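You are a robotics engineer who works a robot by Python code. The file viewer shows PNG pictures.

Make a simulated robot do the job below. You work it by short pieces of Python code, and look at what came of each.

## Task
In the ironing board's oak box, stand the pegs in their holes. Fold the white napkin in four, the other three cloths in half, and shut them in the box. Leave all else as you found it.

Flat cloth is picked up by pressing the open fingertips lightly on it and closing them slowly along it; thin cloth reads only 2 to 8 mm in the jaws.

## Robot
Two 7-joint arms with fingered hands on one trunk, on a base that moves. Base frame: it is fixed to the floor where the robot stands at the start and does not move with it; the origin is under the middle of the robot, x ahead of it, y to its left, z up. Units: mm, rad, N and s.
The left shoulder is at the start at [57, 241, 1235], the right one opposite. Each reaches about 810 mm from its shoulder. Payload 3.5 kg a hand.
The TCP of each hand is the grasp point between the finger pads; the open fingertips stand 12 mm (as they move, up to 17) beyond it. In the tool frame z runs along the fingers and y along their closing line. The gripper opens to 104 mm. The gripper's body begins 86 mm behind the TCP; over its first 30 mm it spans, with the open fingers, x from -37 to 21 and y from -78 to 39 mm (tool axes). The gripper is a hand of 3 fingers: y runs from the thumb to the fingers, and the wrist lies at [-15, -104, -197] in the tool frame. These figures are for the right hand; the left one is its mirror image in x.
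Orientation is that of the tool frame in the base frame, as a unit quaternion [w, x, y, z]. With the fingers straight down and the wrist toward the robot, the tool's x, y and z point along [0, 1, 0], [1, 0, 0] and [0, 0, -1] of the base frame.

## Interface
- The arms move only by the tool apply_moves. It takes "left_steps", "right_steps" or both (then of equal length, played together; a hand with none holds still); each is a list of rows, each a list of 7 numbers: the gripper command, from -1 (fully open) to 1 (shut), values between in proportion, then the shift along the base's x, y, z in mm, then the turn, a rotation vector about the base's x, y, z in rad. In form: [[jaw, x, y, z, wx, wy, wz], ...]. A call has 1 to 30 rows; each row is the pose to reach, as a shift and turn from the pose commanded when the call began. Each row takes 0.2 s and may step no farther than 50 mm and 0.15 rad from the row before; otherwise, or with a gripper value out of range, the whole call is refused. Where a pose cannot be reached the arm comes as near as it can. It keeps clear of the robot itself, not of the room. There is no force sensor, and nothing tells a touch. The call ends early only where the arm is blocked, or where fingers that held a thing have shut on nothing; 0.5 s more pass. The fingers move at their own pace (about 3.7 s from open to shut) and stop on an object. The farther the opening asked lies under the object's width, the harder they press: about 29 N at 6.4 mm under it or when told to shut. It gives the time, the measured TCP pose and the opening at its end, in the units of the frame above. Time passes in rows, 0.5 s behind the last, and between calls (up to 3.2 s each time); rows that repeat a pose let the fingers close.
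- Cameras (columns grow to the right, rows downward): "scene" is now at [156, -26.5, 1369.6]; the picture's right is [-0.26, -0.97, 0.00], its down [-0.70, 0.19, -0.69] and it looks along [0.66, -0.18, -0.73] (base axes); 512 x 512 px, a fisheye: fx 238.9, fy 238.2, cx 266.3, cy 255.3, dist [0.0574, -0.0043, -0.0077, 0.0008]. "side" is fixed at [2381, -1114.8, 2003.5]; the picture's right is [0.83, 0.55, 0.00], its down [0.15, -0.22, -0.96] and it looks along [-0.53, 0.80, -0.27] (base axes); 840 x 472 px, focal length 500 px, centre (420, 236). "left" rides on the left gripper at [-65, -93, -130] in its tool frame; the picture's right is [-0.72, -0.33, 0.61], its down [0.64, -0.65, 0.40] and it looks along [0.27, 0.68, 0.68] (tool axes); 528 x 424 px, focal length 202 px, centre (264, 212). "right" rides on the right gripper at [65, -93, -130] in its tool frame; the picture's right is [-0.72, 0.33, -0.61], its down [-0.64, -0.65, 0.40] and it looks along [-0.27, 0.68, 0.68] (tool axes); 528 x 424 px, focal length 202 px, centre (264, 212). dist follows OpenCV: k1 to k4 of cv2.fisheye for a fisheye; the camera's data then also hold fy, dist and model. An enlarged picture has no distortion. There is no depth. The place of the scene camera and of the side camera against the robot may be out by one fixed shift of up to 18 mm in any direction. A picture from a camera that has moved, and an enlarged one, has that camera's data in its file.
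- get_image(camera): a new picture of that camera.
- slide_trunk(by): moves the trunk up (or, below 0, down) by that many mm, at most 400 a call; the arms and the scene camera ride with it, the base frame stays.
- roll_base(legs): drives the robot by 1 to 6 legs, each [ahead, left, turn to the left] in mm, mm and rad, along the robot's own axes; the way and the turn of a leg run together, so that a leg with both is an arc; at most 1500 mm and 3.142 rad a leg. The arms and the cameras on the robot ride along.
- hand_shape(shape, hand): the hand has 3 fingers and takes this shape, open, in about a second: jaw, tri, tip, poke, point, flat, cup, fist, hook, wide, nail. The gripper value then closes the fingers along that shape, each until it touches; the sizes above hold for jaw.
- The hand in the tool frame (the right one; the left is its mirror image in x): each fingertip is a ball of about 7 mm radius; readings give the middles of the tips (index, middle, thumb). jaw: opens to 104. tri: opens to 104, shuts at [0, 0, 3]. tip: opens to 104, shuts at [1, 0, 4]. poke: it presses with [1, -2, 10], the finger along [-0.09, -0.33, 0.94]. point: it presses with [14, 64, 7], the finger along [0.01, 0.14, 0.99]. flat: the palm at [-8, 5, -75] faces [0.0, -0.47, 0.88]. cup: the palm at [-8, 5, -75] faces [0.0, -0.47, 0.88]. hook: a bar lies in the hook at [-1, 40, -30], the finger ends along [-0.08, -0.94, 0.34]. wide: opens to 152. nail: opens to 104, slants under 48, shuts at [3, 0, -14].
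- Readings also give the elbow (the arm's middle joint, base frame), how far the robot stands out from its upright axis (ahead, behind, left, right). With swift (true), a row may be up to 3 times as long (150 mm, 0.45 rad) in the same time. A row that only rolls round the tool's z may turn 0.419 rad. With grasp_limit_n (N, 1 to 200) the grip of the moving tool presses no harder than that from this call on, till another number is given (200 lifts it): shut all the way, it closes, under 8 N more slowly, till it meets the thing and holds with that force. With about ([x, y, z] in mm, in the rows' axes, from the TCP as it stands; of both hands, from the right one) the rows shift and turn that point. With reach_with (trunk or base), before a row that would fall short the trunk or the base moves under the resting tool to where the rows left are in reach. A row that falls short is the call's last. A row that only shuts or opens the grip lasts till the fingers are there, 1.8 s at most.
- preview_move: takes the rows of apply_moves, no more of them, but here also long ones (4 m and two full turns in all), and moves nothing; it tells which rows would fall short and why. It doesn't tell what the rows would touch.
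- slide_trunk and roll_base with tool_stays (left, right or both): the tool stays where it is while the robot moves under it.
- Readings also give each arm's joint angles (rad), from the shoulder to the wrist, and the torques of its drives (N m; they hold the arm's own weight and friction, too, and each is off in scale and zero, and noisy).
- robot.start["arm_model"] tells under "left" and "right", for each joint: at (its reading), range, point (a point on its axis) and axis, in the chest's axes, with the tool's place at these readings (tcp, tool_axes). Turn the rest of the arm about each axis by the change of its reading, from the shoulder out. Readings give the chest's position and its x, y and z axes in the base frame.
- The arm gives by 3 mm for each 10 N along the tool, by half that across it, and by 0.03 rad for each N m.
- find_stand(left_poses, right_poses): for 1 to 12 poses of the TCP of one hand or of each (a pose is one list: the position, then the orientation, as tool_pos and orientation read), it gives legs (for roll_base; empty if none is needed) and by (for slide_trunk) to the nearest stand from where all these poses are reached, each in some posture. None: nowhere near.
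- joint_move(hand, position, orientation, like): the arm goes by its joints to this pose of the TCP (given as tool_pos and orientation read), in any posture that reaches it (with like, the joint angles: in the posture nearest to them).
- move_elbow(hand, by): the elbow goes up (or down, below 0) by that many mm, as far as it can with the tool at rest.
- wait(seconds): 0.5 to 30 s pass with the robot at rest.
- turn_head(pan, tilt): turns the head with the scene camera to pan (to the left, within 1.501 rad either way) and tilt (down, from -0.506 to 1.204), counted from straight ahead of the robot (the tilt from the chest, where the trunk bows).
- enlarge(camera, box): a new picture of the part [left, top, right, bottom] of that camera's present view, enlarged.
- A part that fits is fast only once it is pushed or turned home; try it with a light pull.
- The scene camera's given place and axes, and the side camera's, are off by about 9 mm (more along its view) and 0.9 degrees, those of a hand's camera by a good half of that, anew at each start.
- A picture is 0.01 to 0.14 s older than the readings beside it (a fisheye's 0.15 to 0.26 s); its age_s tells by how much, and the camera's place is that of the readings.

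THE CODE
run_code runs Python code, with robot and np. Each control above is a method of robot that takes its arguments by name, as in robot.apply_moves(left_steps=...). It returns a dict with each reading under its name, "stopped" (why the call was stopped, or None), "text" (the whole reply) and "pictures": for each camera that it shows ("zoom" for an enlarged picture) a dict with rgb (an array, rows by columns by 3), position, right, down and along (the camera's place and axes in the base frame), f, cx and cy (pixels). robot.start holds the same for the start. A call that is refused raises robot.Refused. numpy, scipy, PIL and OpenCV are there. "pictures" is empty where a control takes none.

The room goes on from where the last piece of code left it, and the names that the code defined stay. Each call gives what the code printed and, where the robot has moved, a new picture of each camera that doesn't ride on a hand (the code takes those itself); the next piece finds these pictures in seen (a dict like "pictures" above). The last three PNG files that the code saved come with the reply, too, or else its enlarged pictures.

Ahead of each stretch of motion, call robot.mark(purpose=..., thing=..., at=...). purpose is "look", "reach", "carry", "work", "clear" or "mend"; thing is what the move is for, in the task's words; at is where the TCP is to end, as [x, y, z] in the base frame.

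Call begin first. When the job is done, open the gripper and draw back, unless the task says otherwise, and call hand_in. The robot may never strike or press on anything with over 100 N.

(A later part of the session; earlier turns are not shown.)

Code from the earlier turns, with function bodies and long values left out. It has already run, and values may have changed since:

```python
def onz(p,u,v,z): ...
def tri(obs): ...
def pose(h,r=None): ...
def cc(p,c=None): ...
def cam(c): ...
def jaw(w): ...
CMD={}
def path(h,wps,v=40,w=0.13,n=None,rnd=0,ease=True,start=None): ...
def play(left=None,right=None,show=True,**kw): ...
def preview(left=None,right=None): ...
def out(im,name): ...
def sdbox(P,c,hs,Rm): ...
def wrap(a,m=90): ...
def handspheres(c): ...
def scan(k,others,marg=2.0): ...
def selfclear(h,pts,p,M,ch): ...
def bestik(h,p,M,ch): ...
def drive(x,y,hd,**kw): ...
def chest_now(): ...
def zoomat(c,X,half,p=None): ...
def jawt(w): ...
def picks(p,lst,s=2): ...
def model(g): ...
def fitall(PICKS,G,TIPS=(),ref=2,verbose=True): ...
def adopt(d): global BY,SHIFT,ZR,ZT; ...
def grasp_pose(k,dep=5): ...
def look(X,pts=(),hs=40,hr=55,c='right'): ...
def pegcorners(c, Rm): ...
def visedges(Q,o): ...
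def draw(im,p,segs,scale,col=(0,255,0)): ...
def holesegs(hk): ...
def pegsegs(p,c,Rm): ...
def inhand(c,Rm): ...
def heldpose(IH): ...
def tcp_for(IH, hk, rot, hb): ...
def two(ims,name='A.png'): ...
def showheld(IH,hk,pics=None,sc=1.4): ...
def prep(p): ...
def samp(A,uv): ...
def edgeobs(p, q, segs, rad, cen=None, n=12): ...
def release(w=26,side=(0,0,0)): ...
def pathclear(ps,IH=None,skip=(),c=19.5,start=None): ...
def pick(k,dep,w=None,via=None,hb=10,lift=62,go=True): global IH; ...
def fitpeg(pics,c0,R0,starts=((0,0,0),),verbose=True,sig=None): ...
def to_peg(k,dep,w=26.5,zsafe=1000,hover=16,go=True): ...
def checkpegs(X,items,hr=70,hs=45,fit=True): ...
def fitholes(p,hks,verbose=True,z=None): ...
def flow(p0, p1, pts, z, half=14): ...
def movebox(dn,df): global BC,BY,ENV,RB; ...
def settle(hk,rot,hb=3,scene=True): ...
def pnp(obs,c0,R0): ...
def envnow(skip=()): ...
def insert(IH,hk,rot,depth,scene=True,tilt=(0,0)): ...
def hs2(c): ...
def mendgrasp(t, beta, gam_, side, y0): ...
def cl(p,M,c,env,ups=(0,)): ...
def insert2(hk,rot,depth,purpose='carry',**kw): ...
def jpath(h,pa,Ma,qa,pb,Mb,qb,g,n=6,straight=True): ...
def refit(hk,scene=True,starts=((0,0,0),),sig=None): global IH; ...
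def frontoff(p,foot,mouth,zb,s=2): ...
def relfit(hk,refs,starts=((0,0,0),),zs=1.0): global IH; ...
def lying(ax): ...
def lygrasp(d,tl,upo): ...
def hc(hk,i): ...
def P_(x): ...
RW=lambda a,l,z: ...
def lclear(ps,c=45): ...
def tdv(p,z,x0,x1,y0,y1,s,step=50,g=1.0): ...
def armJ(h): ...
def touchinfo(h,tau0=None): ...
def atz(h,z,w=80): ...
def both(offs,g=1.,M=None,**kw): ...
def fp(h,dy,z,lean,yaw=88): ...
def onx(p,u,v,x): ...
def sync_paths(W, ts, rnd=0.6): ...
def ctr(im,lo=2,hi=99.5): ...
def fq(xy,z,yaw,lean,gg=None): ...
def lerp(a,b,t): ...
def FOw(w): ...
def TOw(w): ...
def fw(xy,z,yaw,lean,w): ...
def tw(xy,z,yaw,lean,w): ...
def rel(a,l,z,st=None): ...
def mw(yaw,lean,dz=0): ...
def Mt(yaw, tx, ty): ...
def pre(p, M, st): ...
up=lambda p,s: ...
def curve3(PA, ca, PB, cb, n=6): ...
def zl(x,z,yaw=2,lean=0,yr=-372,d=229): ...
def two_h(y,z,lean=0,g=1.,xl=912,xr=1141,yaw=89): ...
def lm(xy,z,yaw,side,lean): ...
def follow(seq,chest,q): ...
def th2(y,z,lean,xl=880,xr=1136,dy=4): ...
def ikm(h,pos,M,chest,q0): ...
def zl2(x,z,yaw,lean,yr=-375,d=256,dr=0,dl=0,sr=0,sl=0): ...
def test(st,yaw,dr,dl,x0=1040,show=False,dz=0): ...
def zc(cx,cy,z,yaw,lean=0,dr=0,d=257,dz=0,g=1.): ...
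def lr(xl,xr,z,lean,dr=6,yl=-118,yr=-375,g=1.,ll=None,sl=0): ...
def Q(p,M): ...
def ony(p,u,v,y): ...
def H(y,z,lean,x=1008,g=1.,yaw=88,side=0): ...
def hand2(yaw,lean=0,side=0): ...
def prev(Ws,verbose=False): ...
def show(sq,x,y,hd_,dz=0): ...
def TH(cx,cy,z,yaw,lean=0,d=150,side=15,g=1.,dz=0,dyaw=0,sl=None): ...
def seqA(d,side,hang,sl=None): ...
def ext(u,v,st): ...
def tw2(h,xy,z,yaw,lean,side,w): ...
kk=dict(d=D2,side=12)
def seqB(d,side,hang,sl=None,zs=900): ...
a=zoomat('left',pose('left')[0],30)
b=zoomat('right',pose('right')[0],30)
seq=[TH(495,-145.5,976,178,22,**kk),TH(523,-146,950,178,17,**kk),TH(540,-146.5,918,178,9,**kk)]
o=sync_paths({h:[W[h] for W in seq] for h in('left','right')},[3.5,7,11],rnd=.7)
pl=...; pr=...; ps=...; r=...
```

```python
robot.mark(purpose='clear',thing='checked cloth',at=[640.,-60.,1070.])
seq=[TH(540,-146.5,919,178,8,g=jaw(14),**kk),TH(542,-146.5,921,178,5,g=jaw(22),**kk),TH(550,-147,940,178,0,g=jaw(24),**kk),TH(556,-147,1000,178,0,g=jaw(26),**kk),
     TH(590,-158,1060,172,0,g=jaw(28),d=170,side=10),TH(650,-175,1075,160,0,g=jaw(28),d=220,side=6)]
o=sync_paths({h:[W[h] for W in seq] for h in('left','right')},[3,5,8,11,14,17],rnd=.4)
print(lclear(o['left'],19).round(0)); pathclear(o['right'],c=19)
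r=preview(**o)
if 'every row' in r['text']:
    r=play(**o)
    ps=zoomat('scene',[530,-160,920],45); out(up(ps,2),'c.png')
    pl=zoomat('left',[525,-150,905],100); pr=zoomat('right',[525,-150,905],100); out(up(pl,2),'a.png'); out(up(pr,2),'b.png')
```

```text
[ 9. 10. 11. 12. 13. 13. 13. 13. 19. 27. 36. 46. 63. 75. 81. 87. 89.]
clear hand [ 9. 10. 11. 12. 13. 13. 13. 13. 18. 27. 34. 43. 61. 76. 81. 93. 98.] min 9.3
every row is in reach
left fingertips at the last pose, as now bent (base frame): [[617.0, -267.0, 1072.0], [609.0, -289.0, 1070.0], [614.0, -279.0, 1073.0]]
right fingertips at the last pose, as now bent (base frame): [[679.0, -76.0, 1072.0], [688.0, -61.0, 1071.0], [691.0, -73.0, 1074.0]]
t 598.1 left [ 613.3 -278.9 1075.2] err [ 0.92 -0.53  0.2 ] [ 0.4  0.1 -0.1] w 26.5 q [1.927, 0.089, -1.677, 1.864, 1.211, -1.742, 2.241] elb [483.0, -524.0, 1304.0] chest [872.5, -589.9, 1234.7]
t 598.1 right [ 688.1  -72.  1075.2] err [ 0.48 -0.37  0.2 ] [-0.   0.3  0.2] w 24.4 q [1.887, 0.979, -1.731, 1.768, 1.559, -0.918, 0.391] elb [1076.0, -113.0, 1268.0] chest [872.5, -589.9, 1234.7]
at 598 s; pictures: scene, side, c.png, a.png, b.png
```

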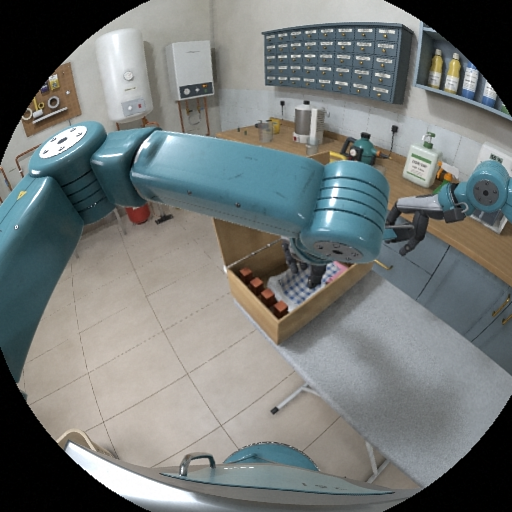

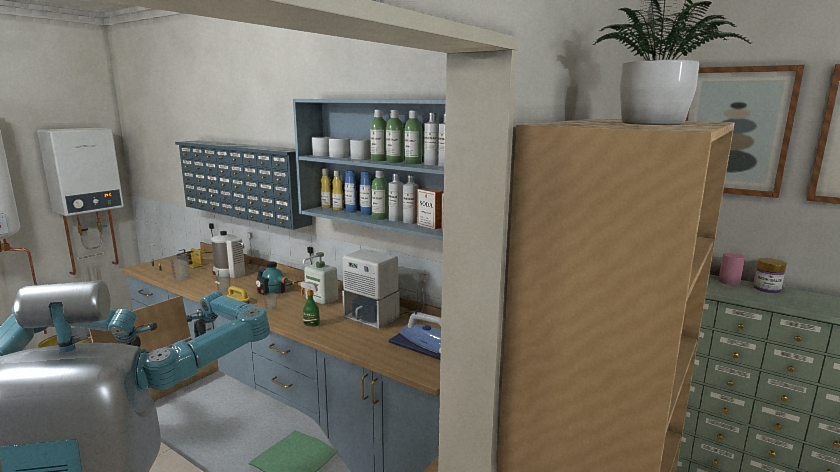

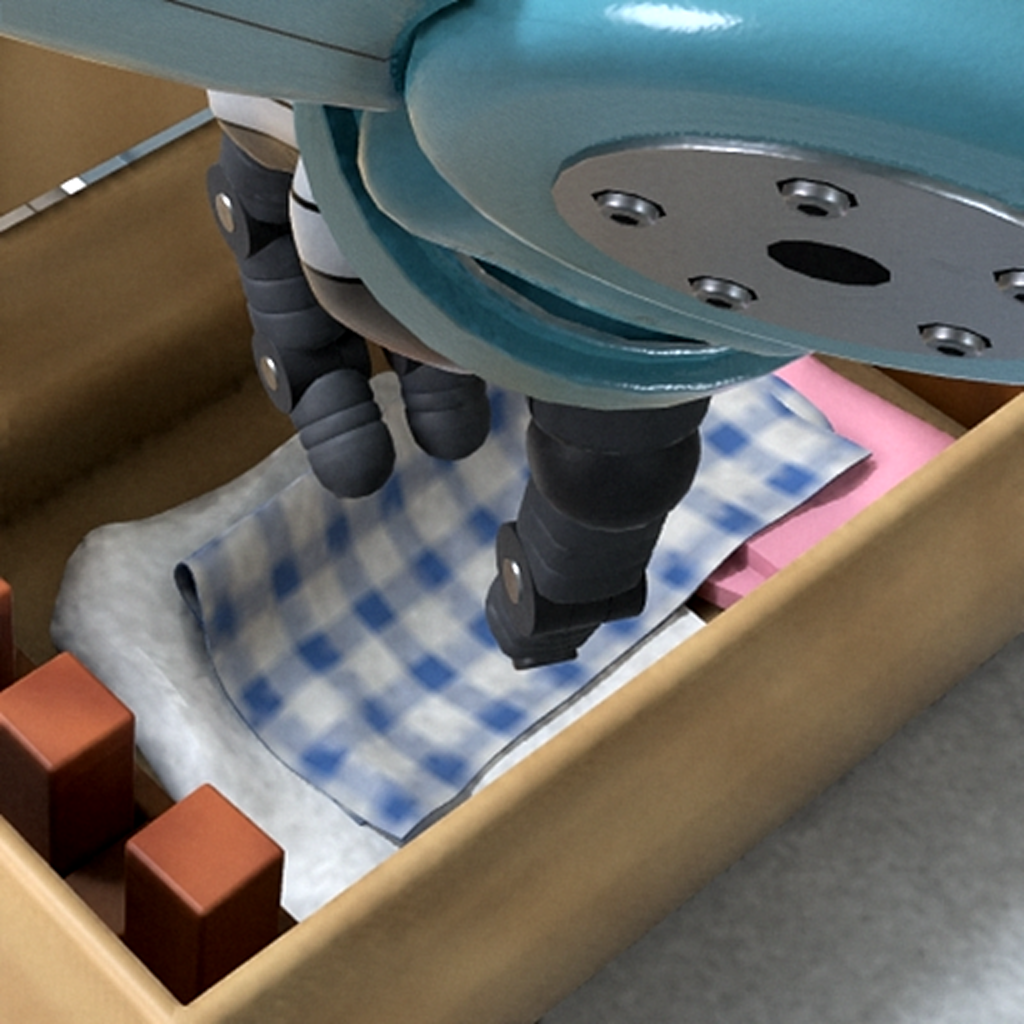

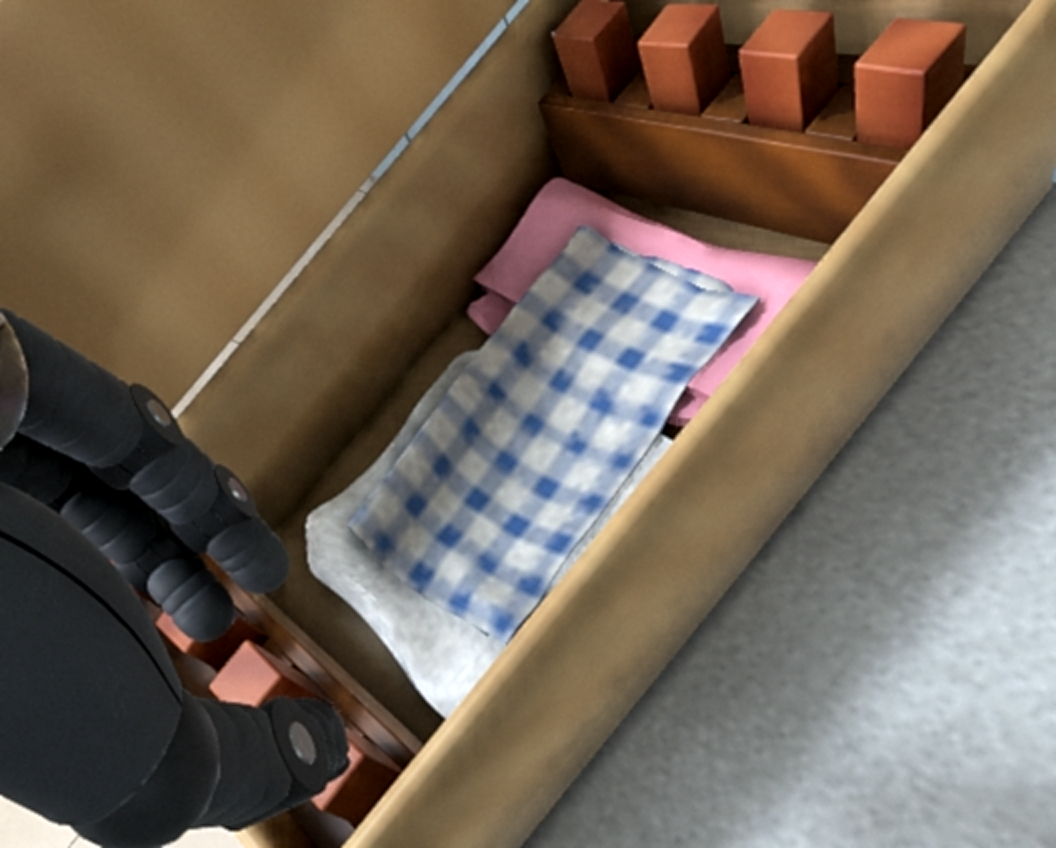

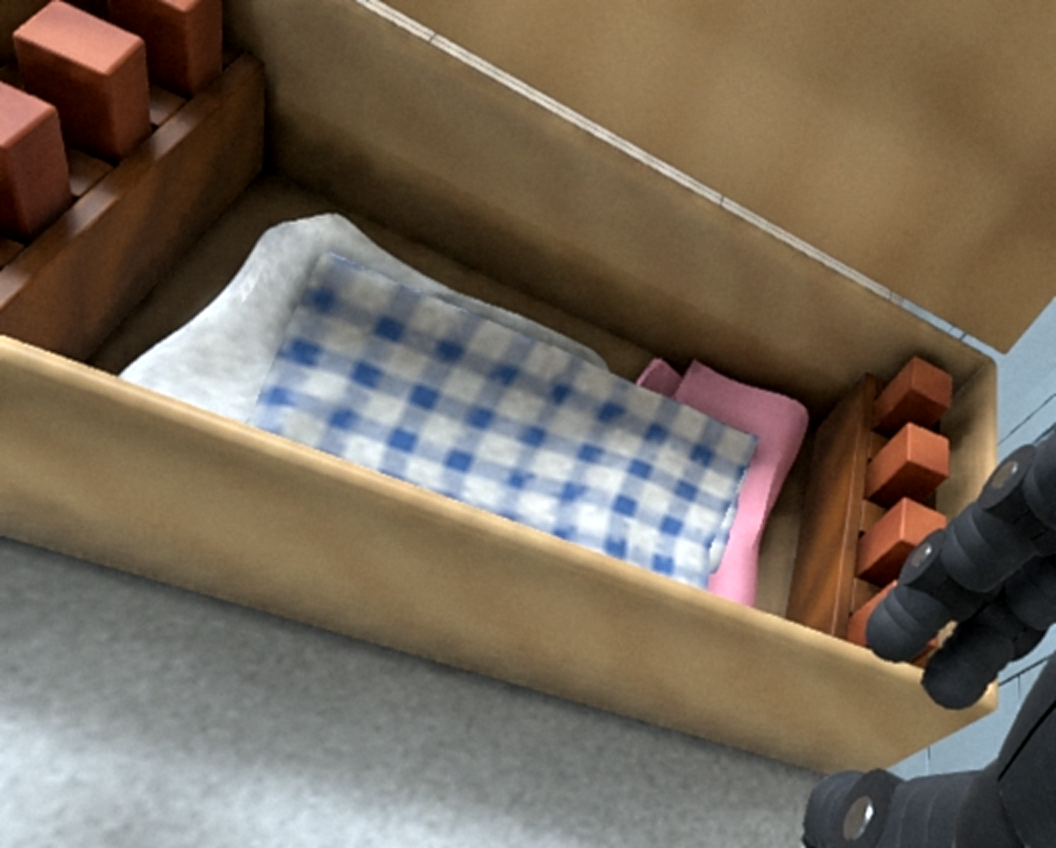

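```python
robot.mark(purpose='reach',thing='green cloth',at=[1216.,-222.,895.])
r=drive(1046,-838,np.radians(90))
ps=zoomat('scene',[1250,-200,882],60); out(up(ps,2),'c.png')
sd=zoomat('side',[1290,-180,882],34); out(up(sd,1),'b.png')
pr=cam('right'); out(up(pr,2),'a.png')
```

```text
t 600.7 stopped None base [1039.9, -835.3, 1.566]
  left [1067.0, -394.7, 1075.2] [0.052, -0.227, 0.972, 0.013] w 26.5 q [1.925, 0.087, -1.676, 1.861, 1.213, -1.744, 2.239] elb [804.0, -482.0, 1304.0]
  right [1263.8, -296.3, 1075.3] [-0.053, -0.23, 0.972, -0.012] w 24.4 q [1.887, 0.977, -1.731, 1.766, 1.56, -0.918, 0.387] elb [1517.0, -593.0, 1268.0]
at 601 s; pictures: scene, side, c.png, b.png, a.png
```

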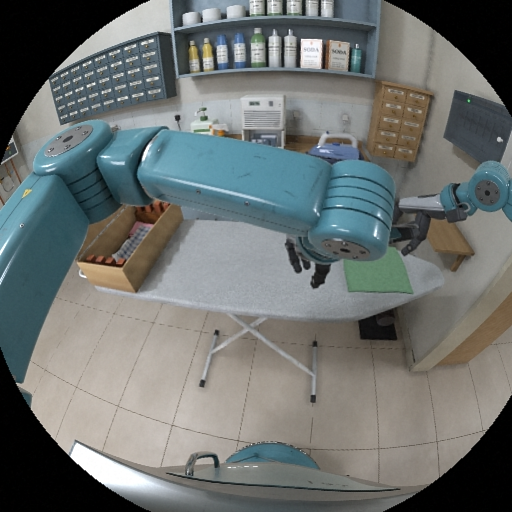

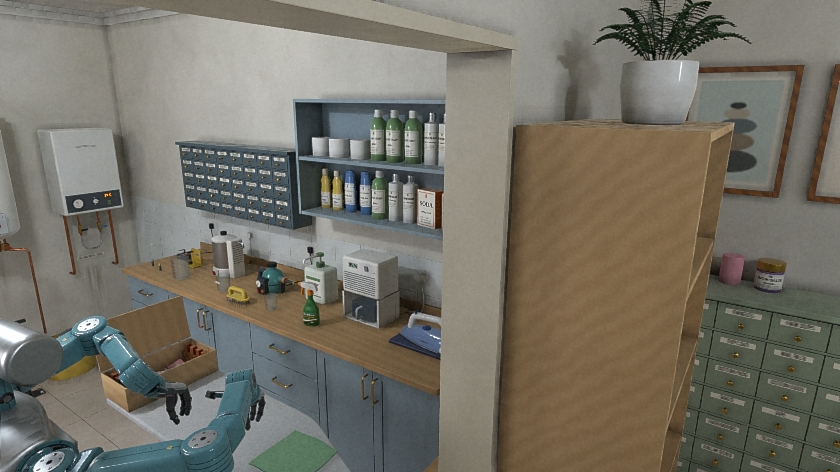

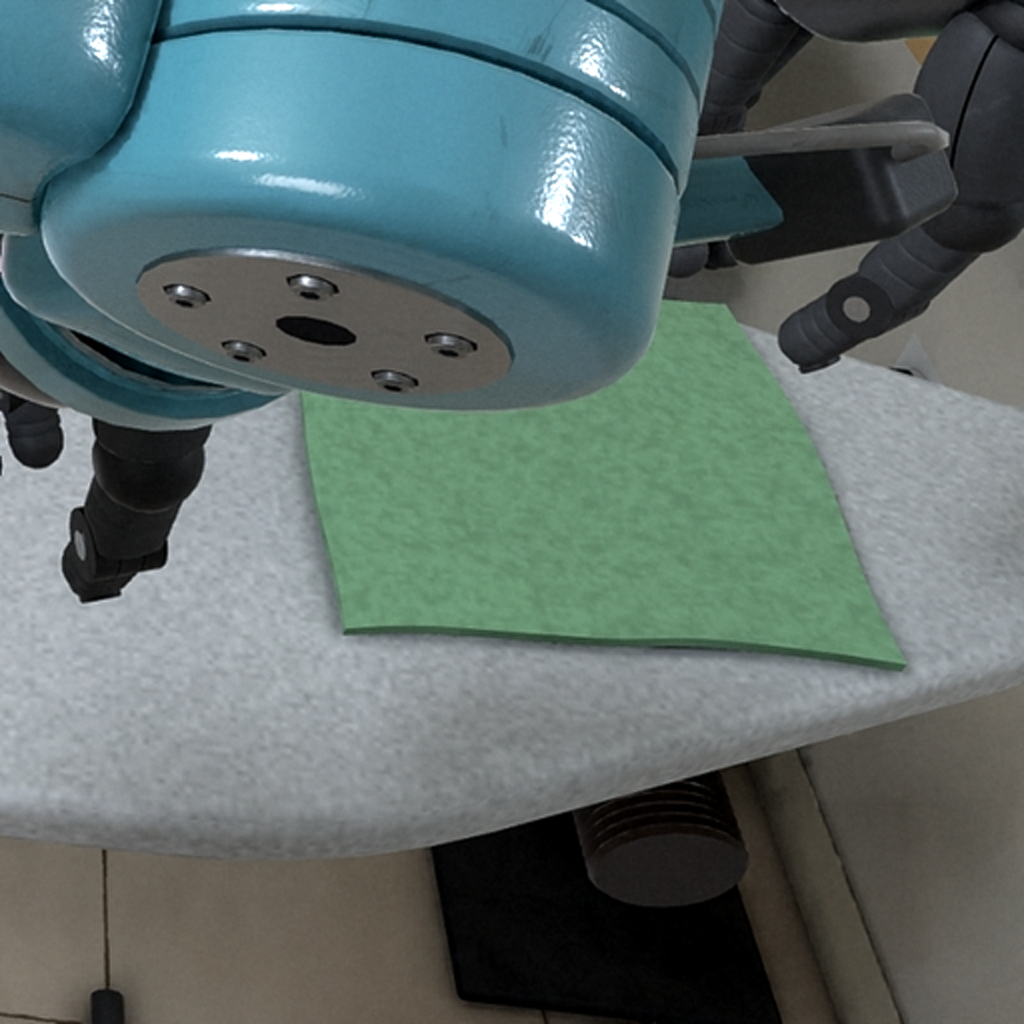

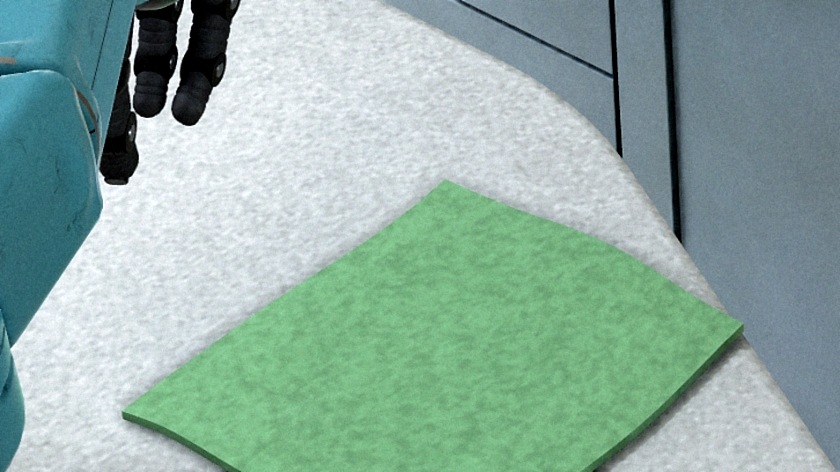

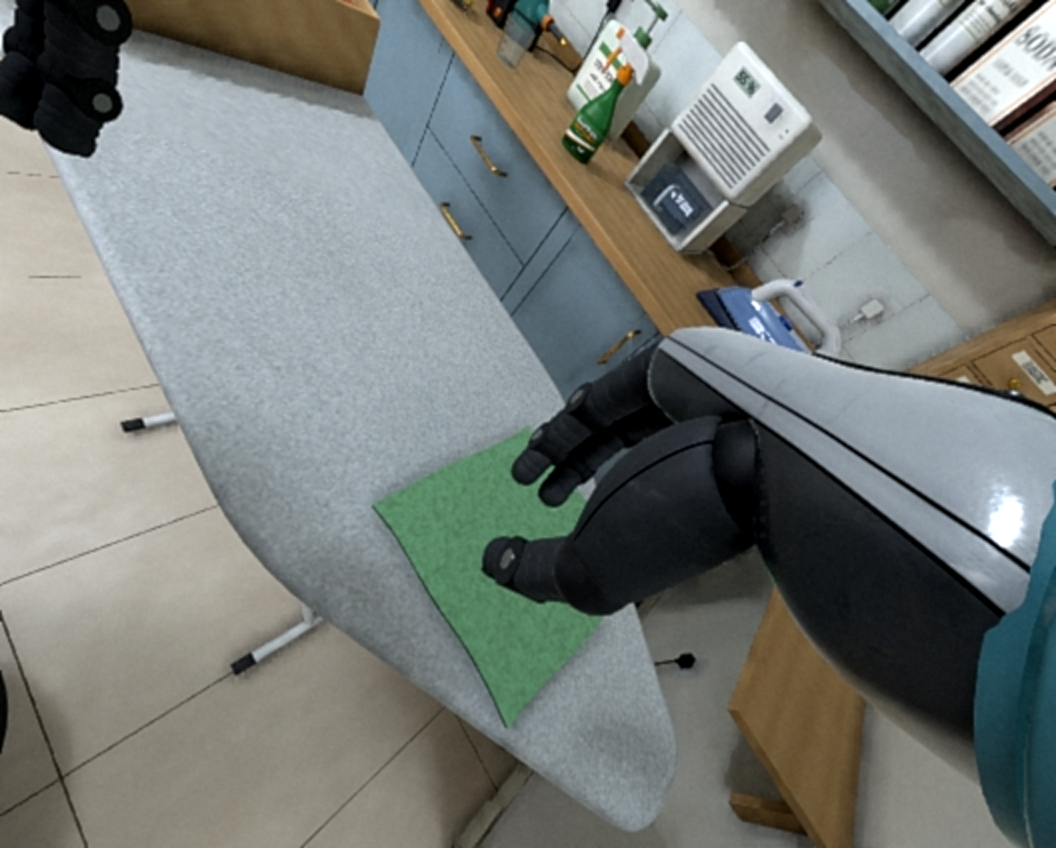

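```python
import inspect
print(CMD)
p=cam('scene'); s=cam('side')
out(up(p,2),'a.png')
```

```text
{'left': [array([1067. , -394.7, 1075.2]), array([[-0.89, -0.44,  0.1 ],
       [-0.44,  0.9 ,  0.05],
       [-0.11,  0.  , -0.99]]), 0.46153846153846156], 'right': [array([1263.8, -296.3, 1075.3]), array([[-0.89, -0.45, -0.1 ],
       [-0.45,  0.89, -0.05],
       [ 0.11,  0.  , -0.99]]), 0.46153846153846156]}
at 601 s; pictures: a.png
```

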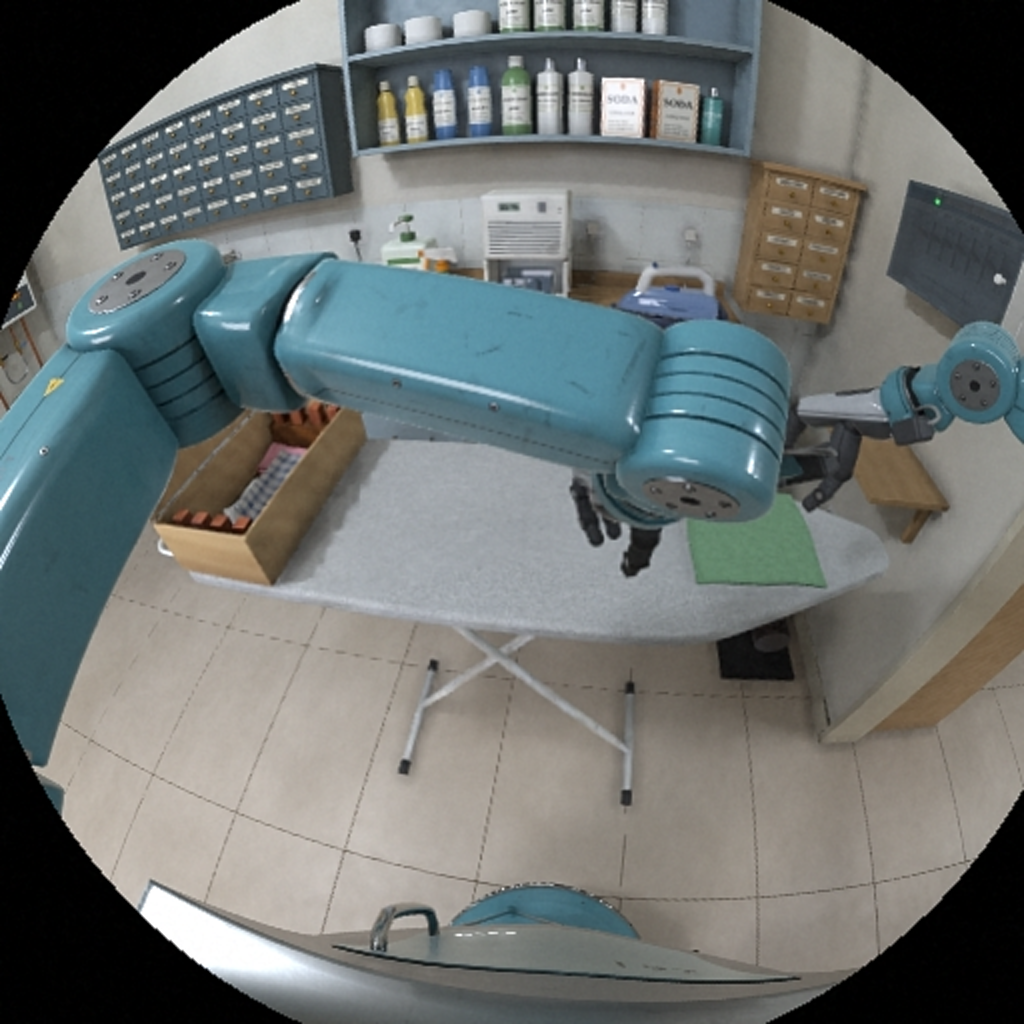

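```python
import linecache
robot.mark(purpose='work',thing='green cloth',at=[966.,-343.,895.])
W=[fw([1230,-225],960,92,-10,14),fw([1216,-211],899,88,-14,10),fw([1216,-211],887.4,88,-14,10),fw([1216,-211],887.4,88,-14,10),fw([1090,-271],887.4,88,-14,10)]
oR=sync_paths({'right':W},[4.5,8,11,12,22],rnd=.3)['right']
oL=path('left',[[np.array([900,-400,1040.]),hand2(100,12,-8),jaw(40)],[np.array([770,-400,990.]),hand2(89,24,-9),jaw(54)]],n=22,rnd=1)
W2=W[:-1]+[fw([966,-330],887.4,88,-14,10)]
oR=sync_paths({'right':W2},[4,7.5,10.5,11.5,30],rnd=.3)['right']
oL=oL+[oL[-1]]*8
camd=[np.linalg.norm((a[0]+a[1]@[-69,-103,-140])-(b[0]+b[1]@[69,-103,-140])).round(0) for a,b in zip(oL,oR)]; print(camd)
r=preview(left=oL,right=oR); print(lclear(oL).min())
print([ (x[0]+x[1]@FOw(10)).round(1) for x in oR[6:16]])
```

```text
[np.float64(115.0), np.float64(125.0), np.float64(147.0), np.float64(177.0), np.float64(205.0), np.float64(226.0), np.float64(248.0), np.float64(267.0), np.float64(278.0), np.float64(289.0), np.float64(300.0), np.float64(305.0), np.float64(303.0), np.float64(300.0), np.float64(298.0), np.float64(295.0), np.float64(292.0), np.float64(290.0), np.float64(288.0), np.float64(286.0), np.float64(283.0), np.float64(273.0), np.float64(259.0), np.float64(244.0), np.float64(230.0), np.float64(216.0), np.float64(203.0), np.float64(189.0), np.float64(178.0), np.float64(173.0)]
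left hand would fall short: row 14, 15, 16, 17, 18, 19, 20, 21, 22 (row 14: joint 4 at its end (1 is at the shoulder); short by 5.0 mm and 0.017 rad; another posture of the arm reaches the last pose; with reach_with the robot looks for a place from which the rows are in reach)
left fingertips at the last pose, as now bent (base frame): [[777.0, -380.0, 995.0], [760.0, -379.0, 993.0], [770.0, -418.0, 979.0]]
right fingertips at the last pose, as now bent (base frame): [[960.0, -323.0, 885.0], [977.0, -323.0, 886.0], [965.0, -363.0, 897.0]]
146.465144541881
[array([1219.7, -215.2,  915.1]), array([1216.3, -211.3,  899.4]), array([1216. , -211. ,  894.4]), array([1216. , -211. ,  890.4]), array([1216. , -211. ,  887.5]), array([1211.1, -213.3,  887.4]), array([1197.2, -220. ,  887.4]), array([1182.9, -226.7,  887.4]), array([1168.7, -233.5,  887.4]), array([1154.5, -240.3,  887.4])]
at 601 s; pictures: scene, side
```

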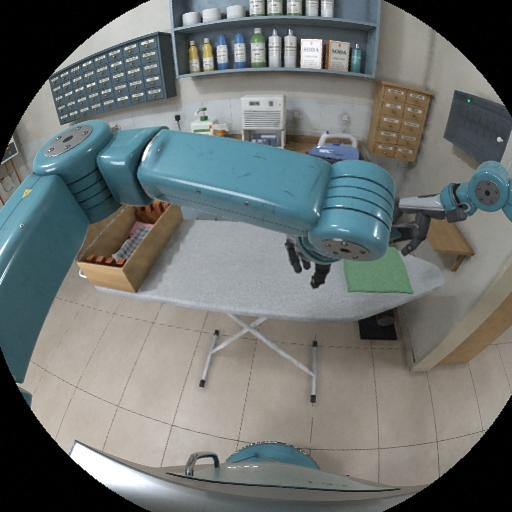

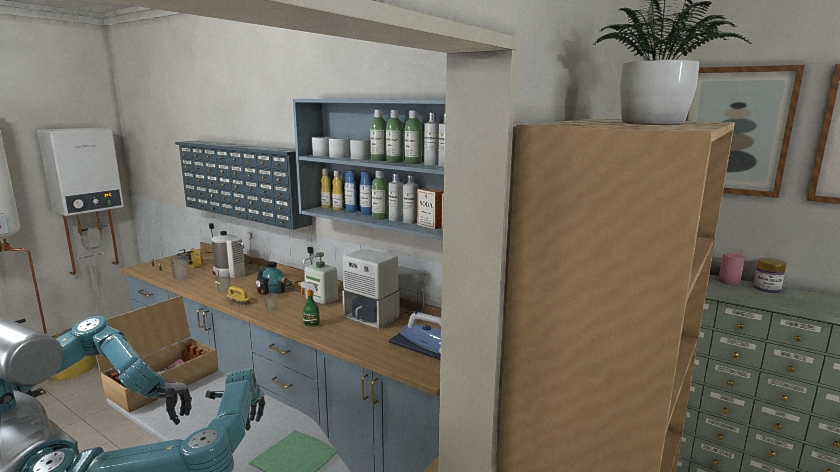

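```python
oL=path('left',[[np.array([900,-365,1035.]),hand2(100,10,-8),jaw(40)],[np.array([780,-350,985.]),hand2(89,18,-9),jaw(54)]],n=26,rnd=1)
oL=oL+[oL[-1]]*4
camd=[np.linalg.norm((a[0]+a[1]@[-69,-103,-140])-(b[0]+b[1]@[69,-103,-140])).round(0) for a,b in zip(oL,oR)]; print(np.array(camd))
r=preview(left=oL,right=oR); print(lclear(oL).min())
if 'every row' in r['text']:
    r=play(left=oL,right=oR)
    ps=zoomat('scene',[1050,-290,882],55); out(up(ps,2),'c.png')
    sd=zoomat('side',[1050,-290,882],34); out(up(sd,1),'b.png')
    pr=cam('right'); out(up(pr,2),'a.png'); touchinfo('right')
```

```text
[113. 120. 137. 164. 189. 206. 224. 240. 246. 253. 259. 260. 254. 248. 241. 235. 228. 222. 215. 209. 202. 196. 190. 185. 178. 167. 152. 138. 126. 121.]
every row is in reach
left fingertips at the last pose, as now bent (base frame): [[787.0, -330.0, 988.0], [770.0, -329.0, 986.0], [780.0, -369.0, 976.0]]
right fingertips at the last pose, as now bent (base frame): [[960.0, -323.0, 885.0], [977.0, -323.0, 886.0], [965.0, -363.0, 897.0]]
146.72982746551907
t 607.2 left [ 780.3 -349.7  984.5] err [ 0.3  0.3 -0.5] [-0.1  0.1  0.2] w 52.9 q [1.82, 1.271, -2.121, 2.283, 0.271, -0.824, 1.662] elb [520.0, -661.0, 1234.0] chest [1040.7, -798.9, 1234.8]
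t 607.2 right [ 966.9 -339.5  896.5] err [1.29 1.7  1.98] [ 0.4 -0.2 -0.2] w 10.6 q [1.515, -0.066, -1.773, 1.25, 1.054, -1.285, 1.484] elb [1235.0, -486.0, 1179.0] chest [1040.7, -798.9, 1234.8]
right cmd z 894.5 err 1.98 tips z [890.  889.6 896.3]
at 607 s; pictures: scene, side, c.png, b.png, a.png
```

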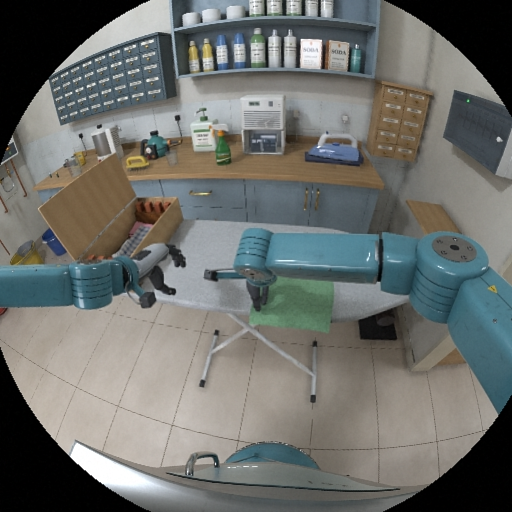

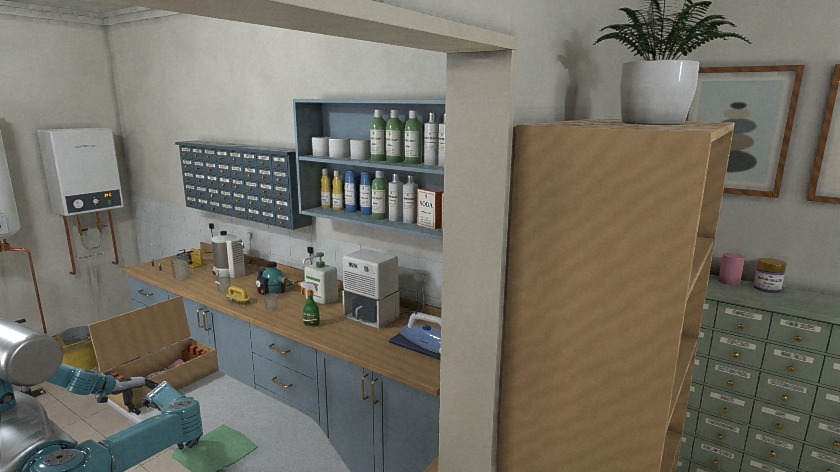

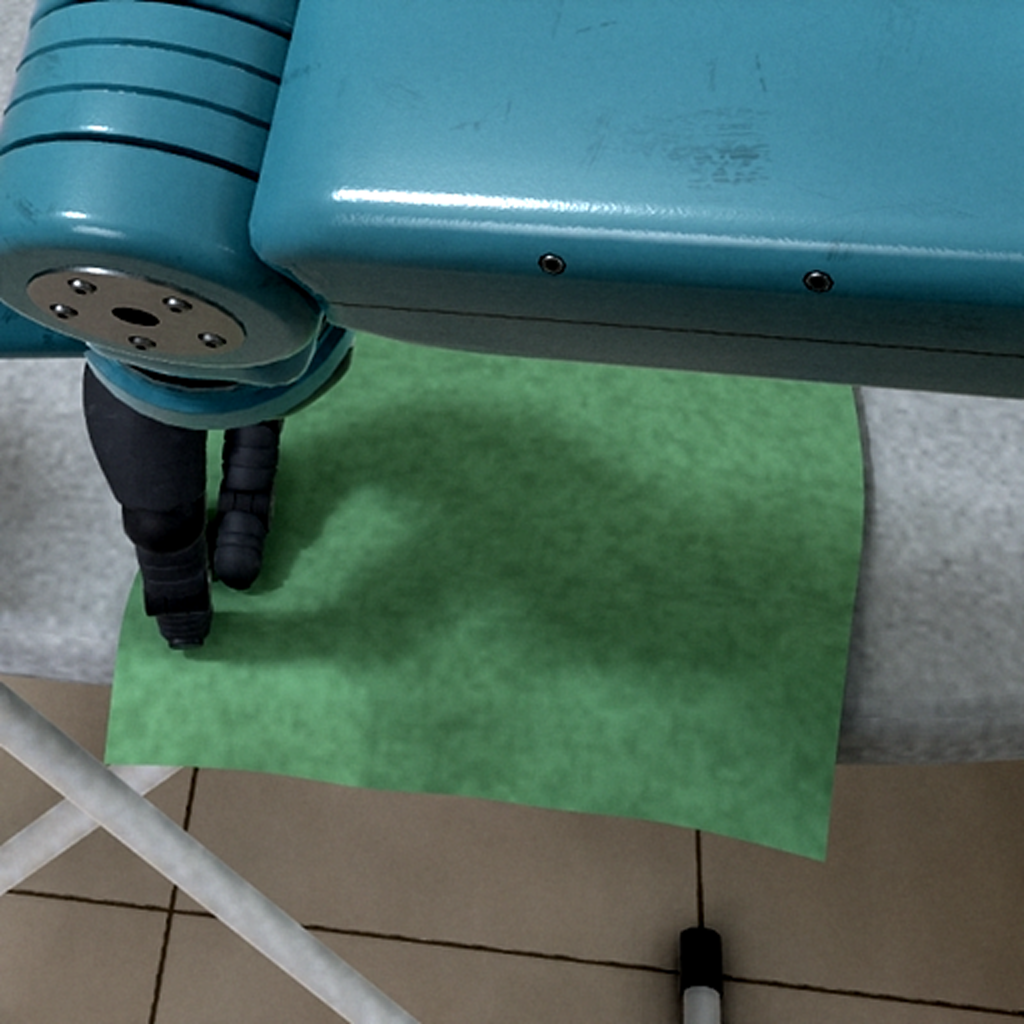

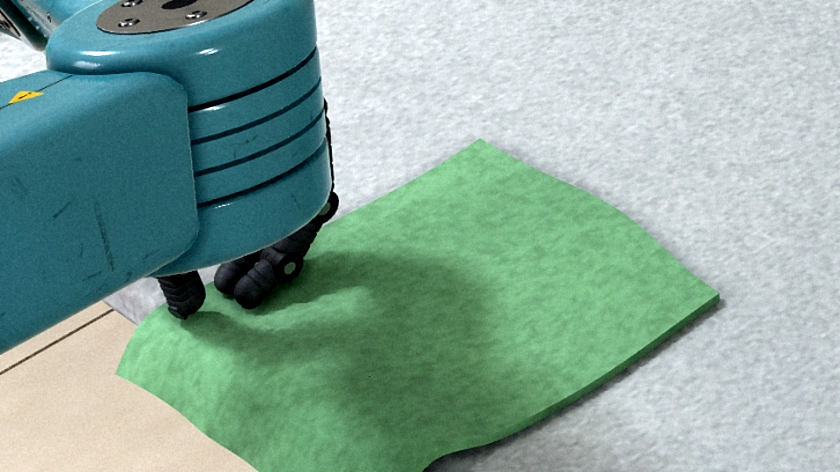

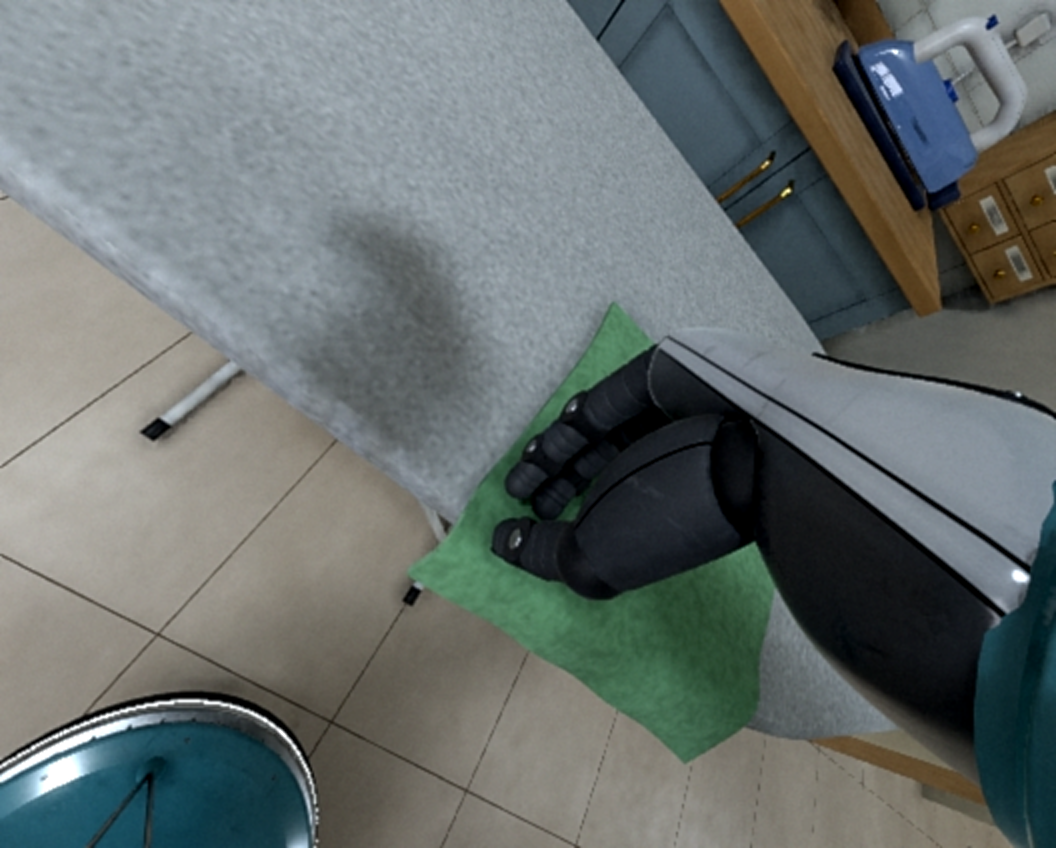

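```python
pl=cam('left'); out(up(pl,2),'a.png')
for n,obs in {'nearL':[(cc(ps),52.5,382),(cc(sd),116,375),(cc(pr),204.5,286)],'nearR':[(cc(ps),413,430.5),(cc(pr),344,381.5)],'farL':[(cc(sd),479,139),(cc(pr),307.5,151.5)]}.items():
    X,e=tri(obs); print(n,X.round(0),e.round(0))
print('farR',onz(cc(sd),719,294,885).round(0))
for u,v in[(0,672),(105,684),(840,764),(1020,758)]: print('rim sil',onz(cc(ps),u/2,v/2,856).round(0))
```

```text
nearL [ 947. -381.  863.] [0. 1. 0.]
nearR [1142. -389.  859.] [0. 0.]
farL [ 963. -194.  884.] [0. 0.]
farR [1161. -206.  885.]
rim sil [ 911. -351.  856.]
rim sil [ 942. -352.  856.]
rim sil [1150. -358.  856.]
rim sil [1199. -351.  856.]
at 607 s; pictures: a.png
```

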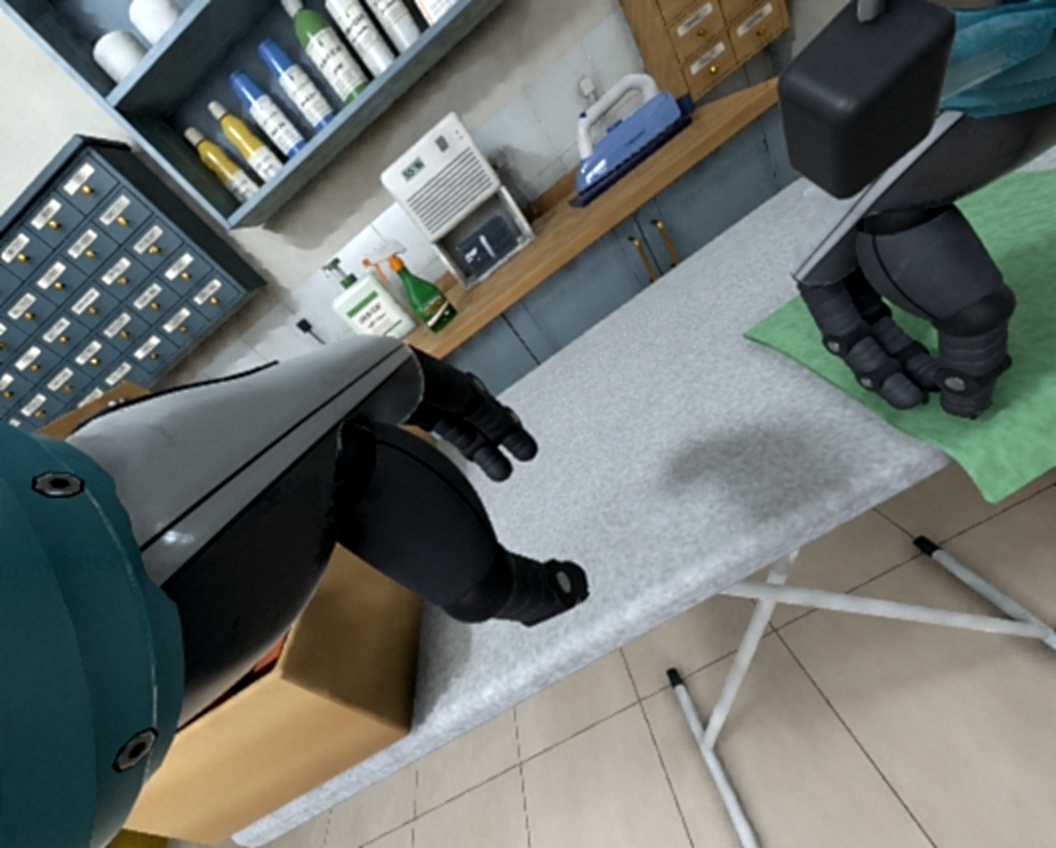

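```python
robot.mark(purpose='reach',thing='green cloth',at=[1129.,-395.,872.])
k=(88,60,10)
Lw=[[np.array([850,-365,965.]),hand2(88,28,-10),jaw(56)],[np.array([930,-398,915.]),hand2(88,46,-10),jaw(58)],tw2('left',[961,-410],840,*k,60)]
Rw=[[np.array([975,-342,925.]),hand2(88,-6,2),jaw(20)],[np.array([1070,-375,935.]),hand2(88,18,6),jaw(40)],[np.array([1120,-406,905.]),hand2(88,44,10),jaw(54)],tw2('right',[1128,-417],838,*k,60)]
Lw=[[np.array([795,-353,980.]),hand2(88,21,-9),jaw(54)]]+Lw
o=sync_paths({'left':Lw,'right':Rw},[3,7.5,12,16],rnd=.9)
camd=[np.linalg.norm((a[0]+a[1]@[-69,-103,-140])-(b[0]+b[1]@[69,-103,-140])).round(0) for a,b in zip(o['left'],o['right'])]; print(np.array(camd))
for h in o: print(h,np.array([x[0]+x[1]@TOw(60) for x in o[h]]).round(0)[[0,1,2,3,8,10,12,13,14,15]].tolist())
r=preview(**o)
if 'every row' in r['text'] and min(camd)>70:
    r=play(**o)
    pl=cam('left'); pr=cam('right'); out(up(pl,2),'a.png'); out(up(pr,2),'b.png')
    ps=zoomat('scene',[1045,-340,870],50); out(up(ps,2),'c.png')
```

```text
[119. 112. 107. 104. 104. 109. 116. 119. 116. 111. 106. 101.  95.  88.  83.  81.]
left [[782.0, -385.0, 970.0], [787.0, -386.0, 967.0], [793.0, -387.0, 965.0], [802.0, -389.0, 961.0], [878.0, -406.0, 923.0], [916.0, -418.0, 895.0], [941.0, -418.0, 868.0], [950.0, -414.0, 856.0], [958.0, -411.0, 844.0], [961.0, -410.0, 840.0]]
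right [[965.0, -379.0, 904.0], [969.0, -379.0, 912.0], [975.0, -381.0, 920.0], [989.0, -385.0, 924.0], [1086.0, -418.0, 904.0], [1110.0, -427.0, 883.0], [1122.0, -426.0, 862.0], [1125.0, -422.0, 851.0], [1127.0, -418.0, 841.0], [1128.0, -417.0, 838.0]]
every row is in reach
left fingertips at the last pose, as now bent (base frame): [[969.0, -375.0, 901.0], [952.0, -371.0, 900.0], [960.0, -408.0, 842.0]]
right fingertips at the last pose, as now bent (base frame): [[1123.0, -392.0, 881.0], [1140.0, -390.0, 880.0], [1129.0, -405.0, 859.0]]
t 611.0 left [ 961.6 -393.9  874. ] err [ 0.53 -0.28 -0.08] [-0.2  0.1  0.1] w 59.1 q [0.944, 0.511, -2.084, 1.81, -1.072, -1.653, 2.168] elb [676.0, -581.0, 1038.0] chest [1040.4, -798.6, 1234.8]
t 611.0 right [1129.2 -400.3  871.4] err [ 0.13  0.35 -0.68] [ 0.1  0.1 -0.1] w 58.0 q [0.991, 0.445, -2.178, 1.799, -0.995, -1.789, 2.19] elb [1391.0, -573.0, 1041.0] chest [1040.4, -798.6, 1234.8]
at 611 s; pictures: scene, side, a.png, b.png, c.png
```

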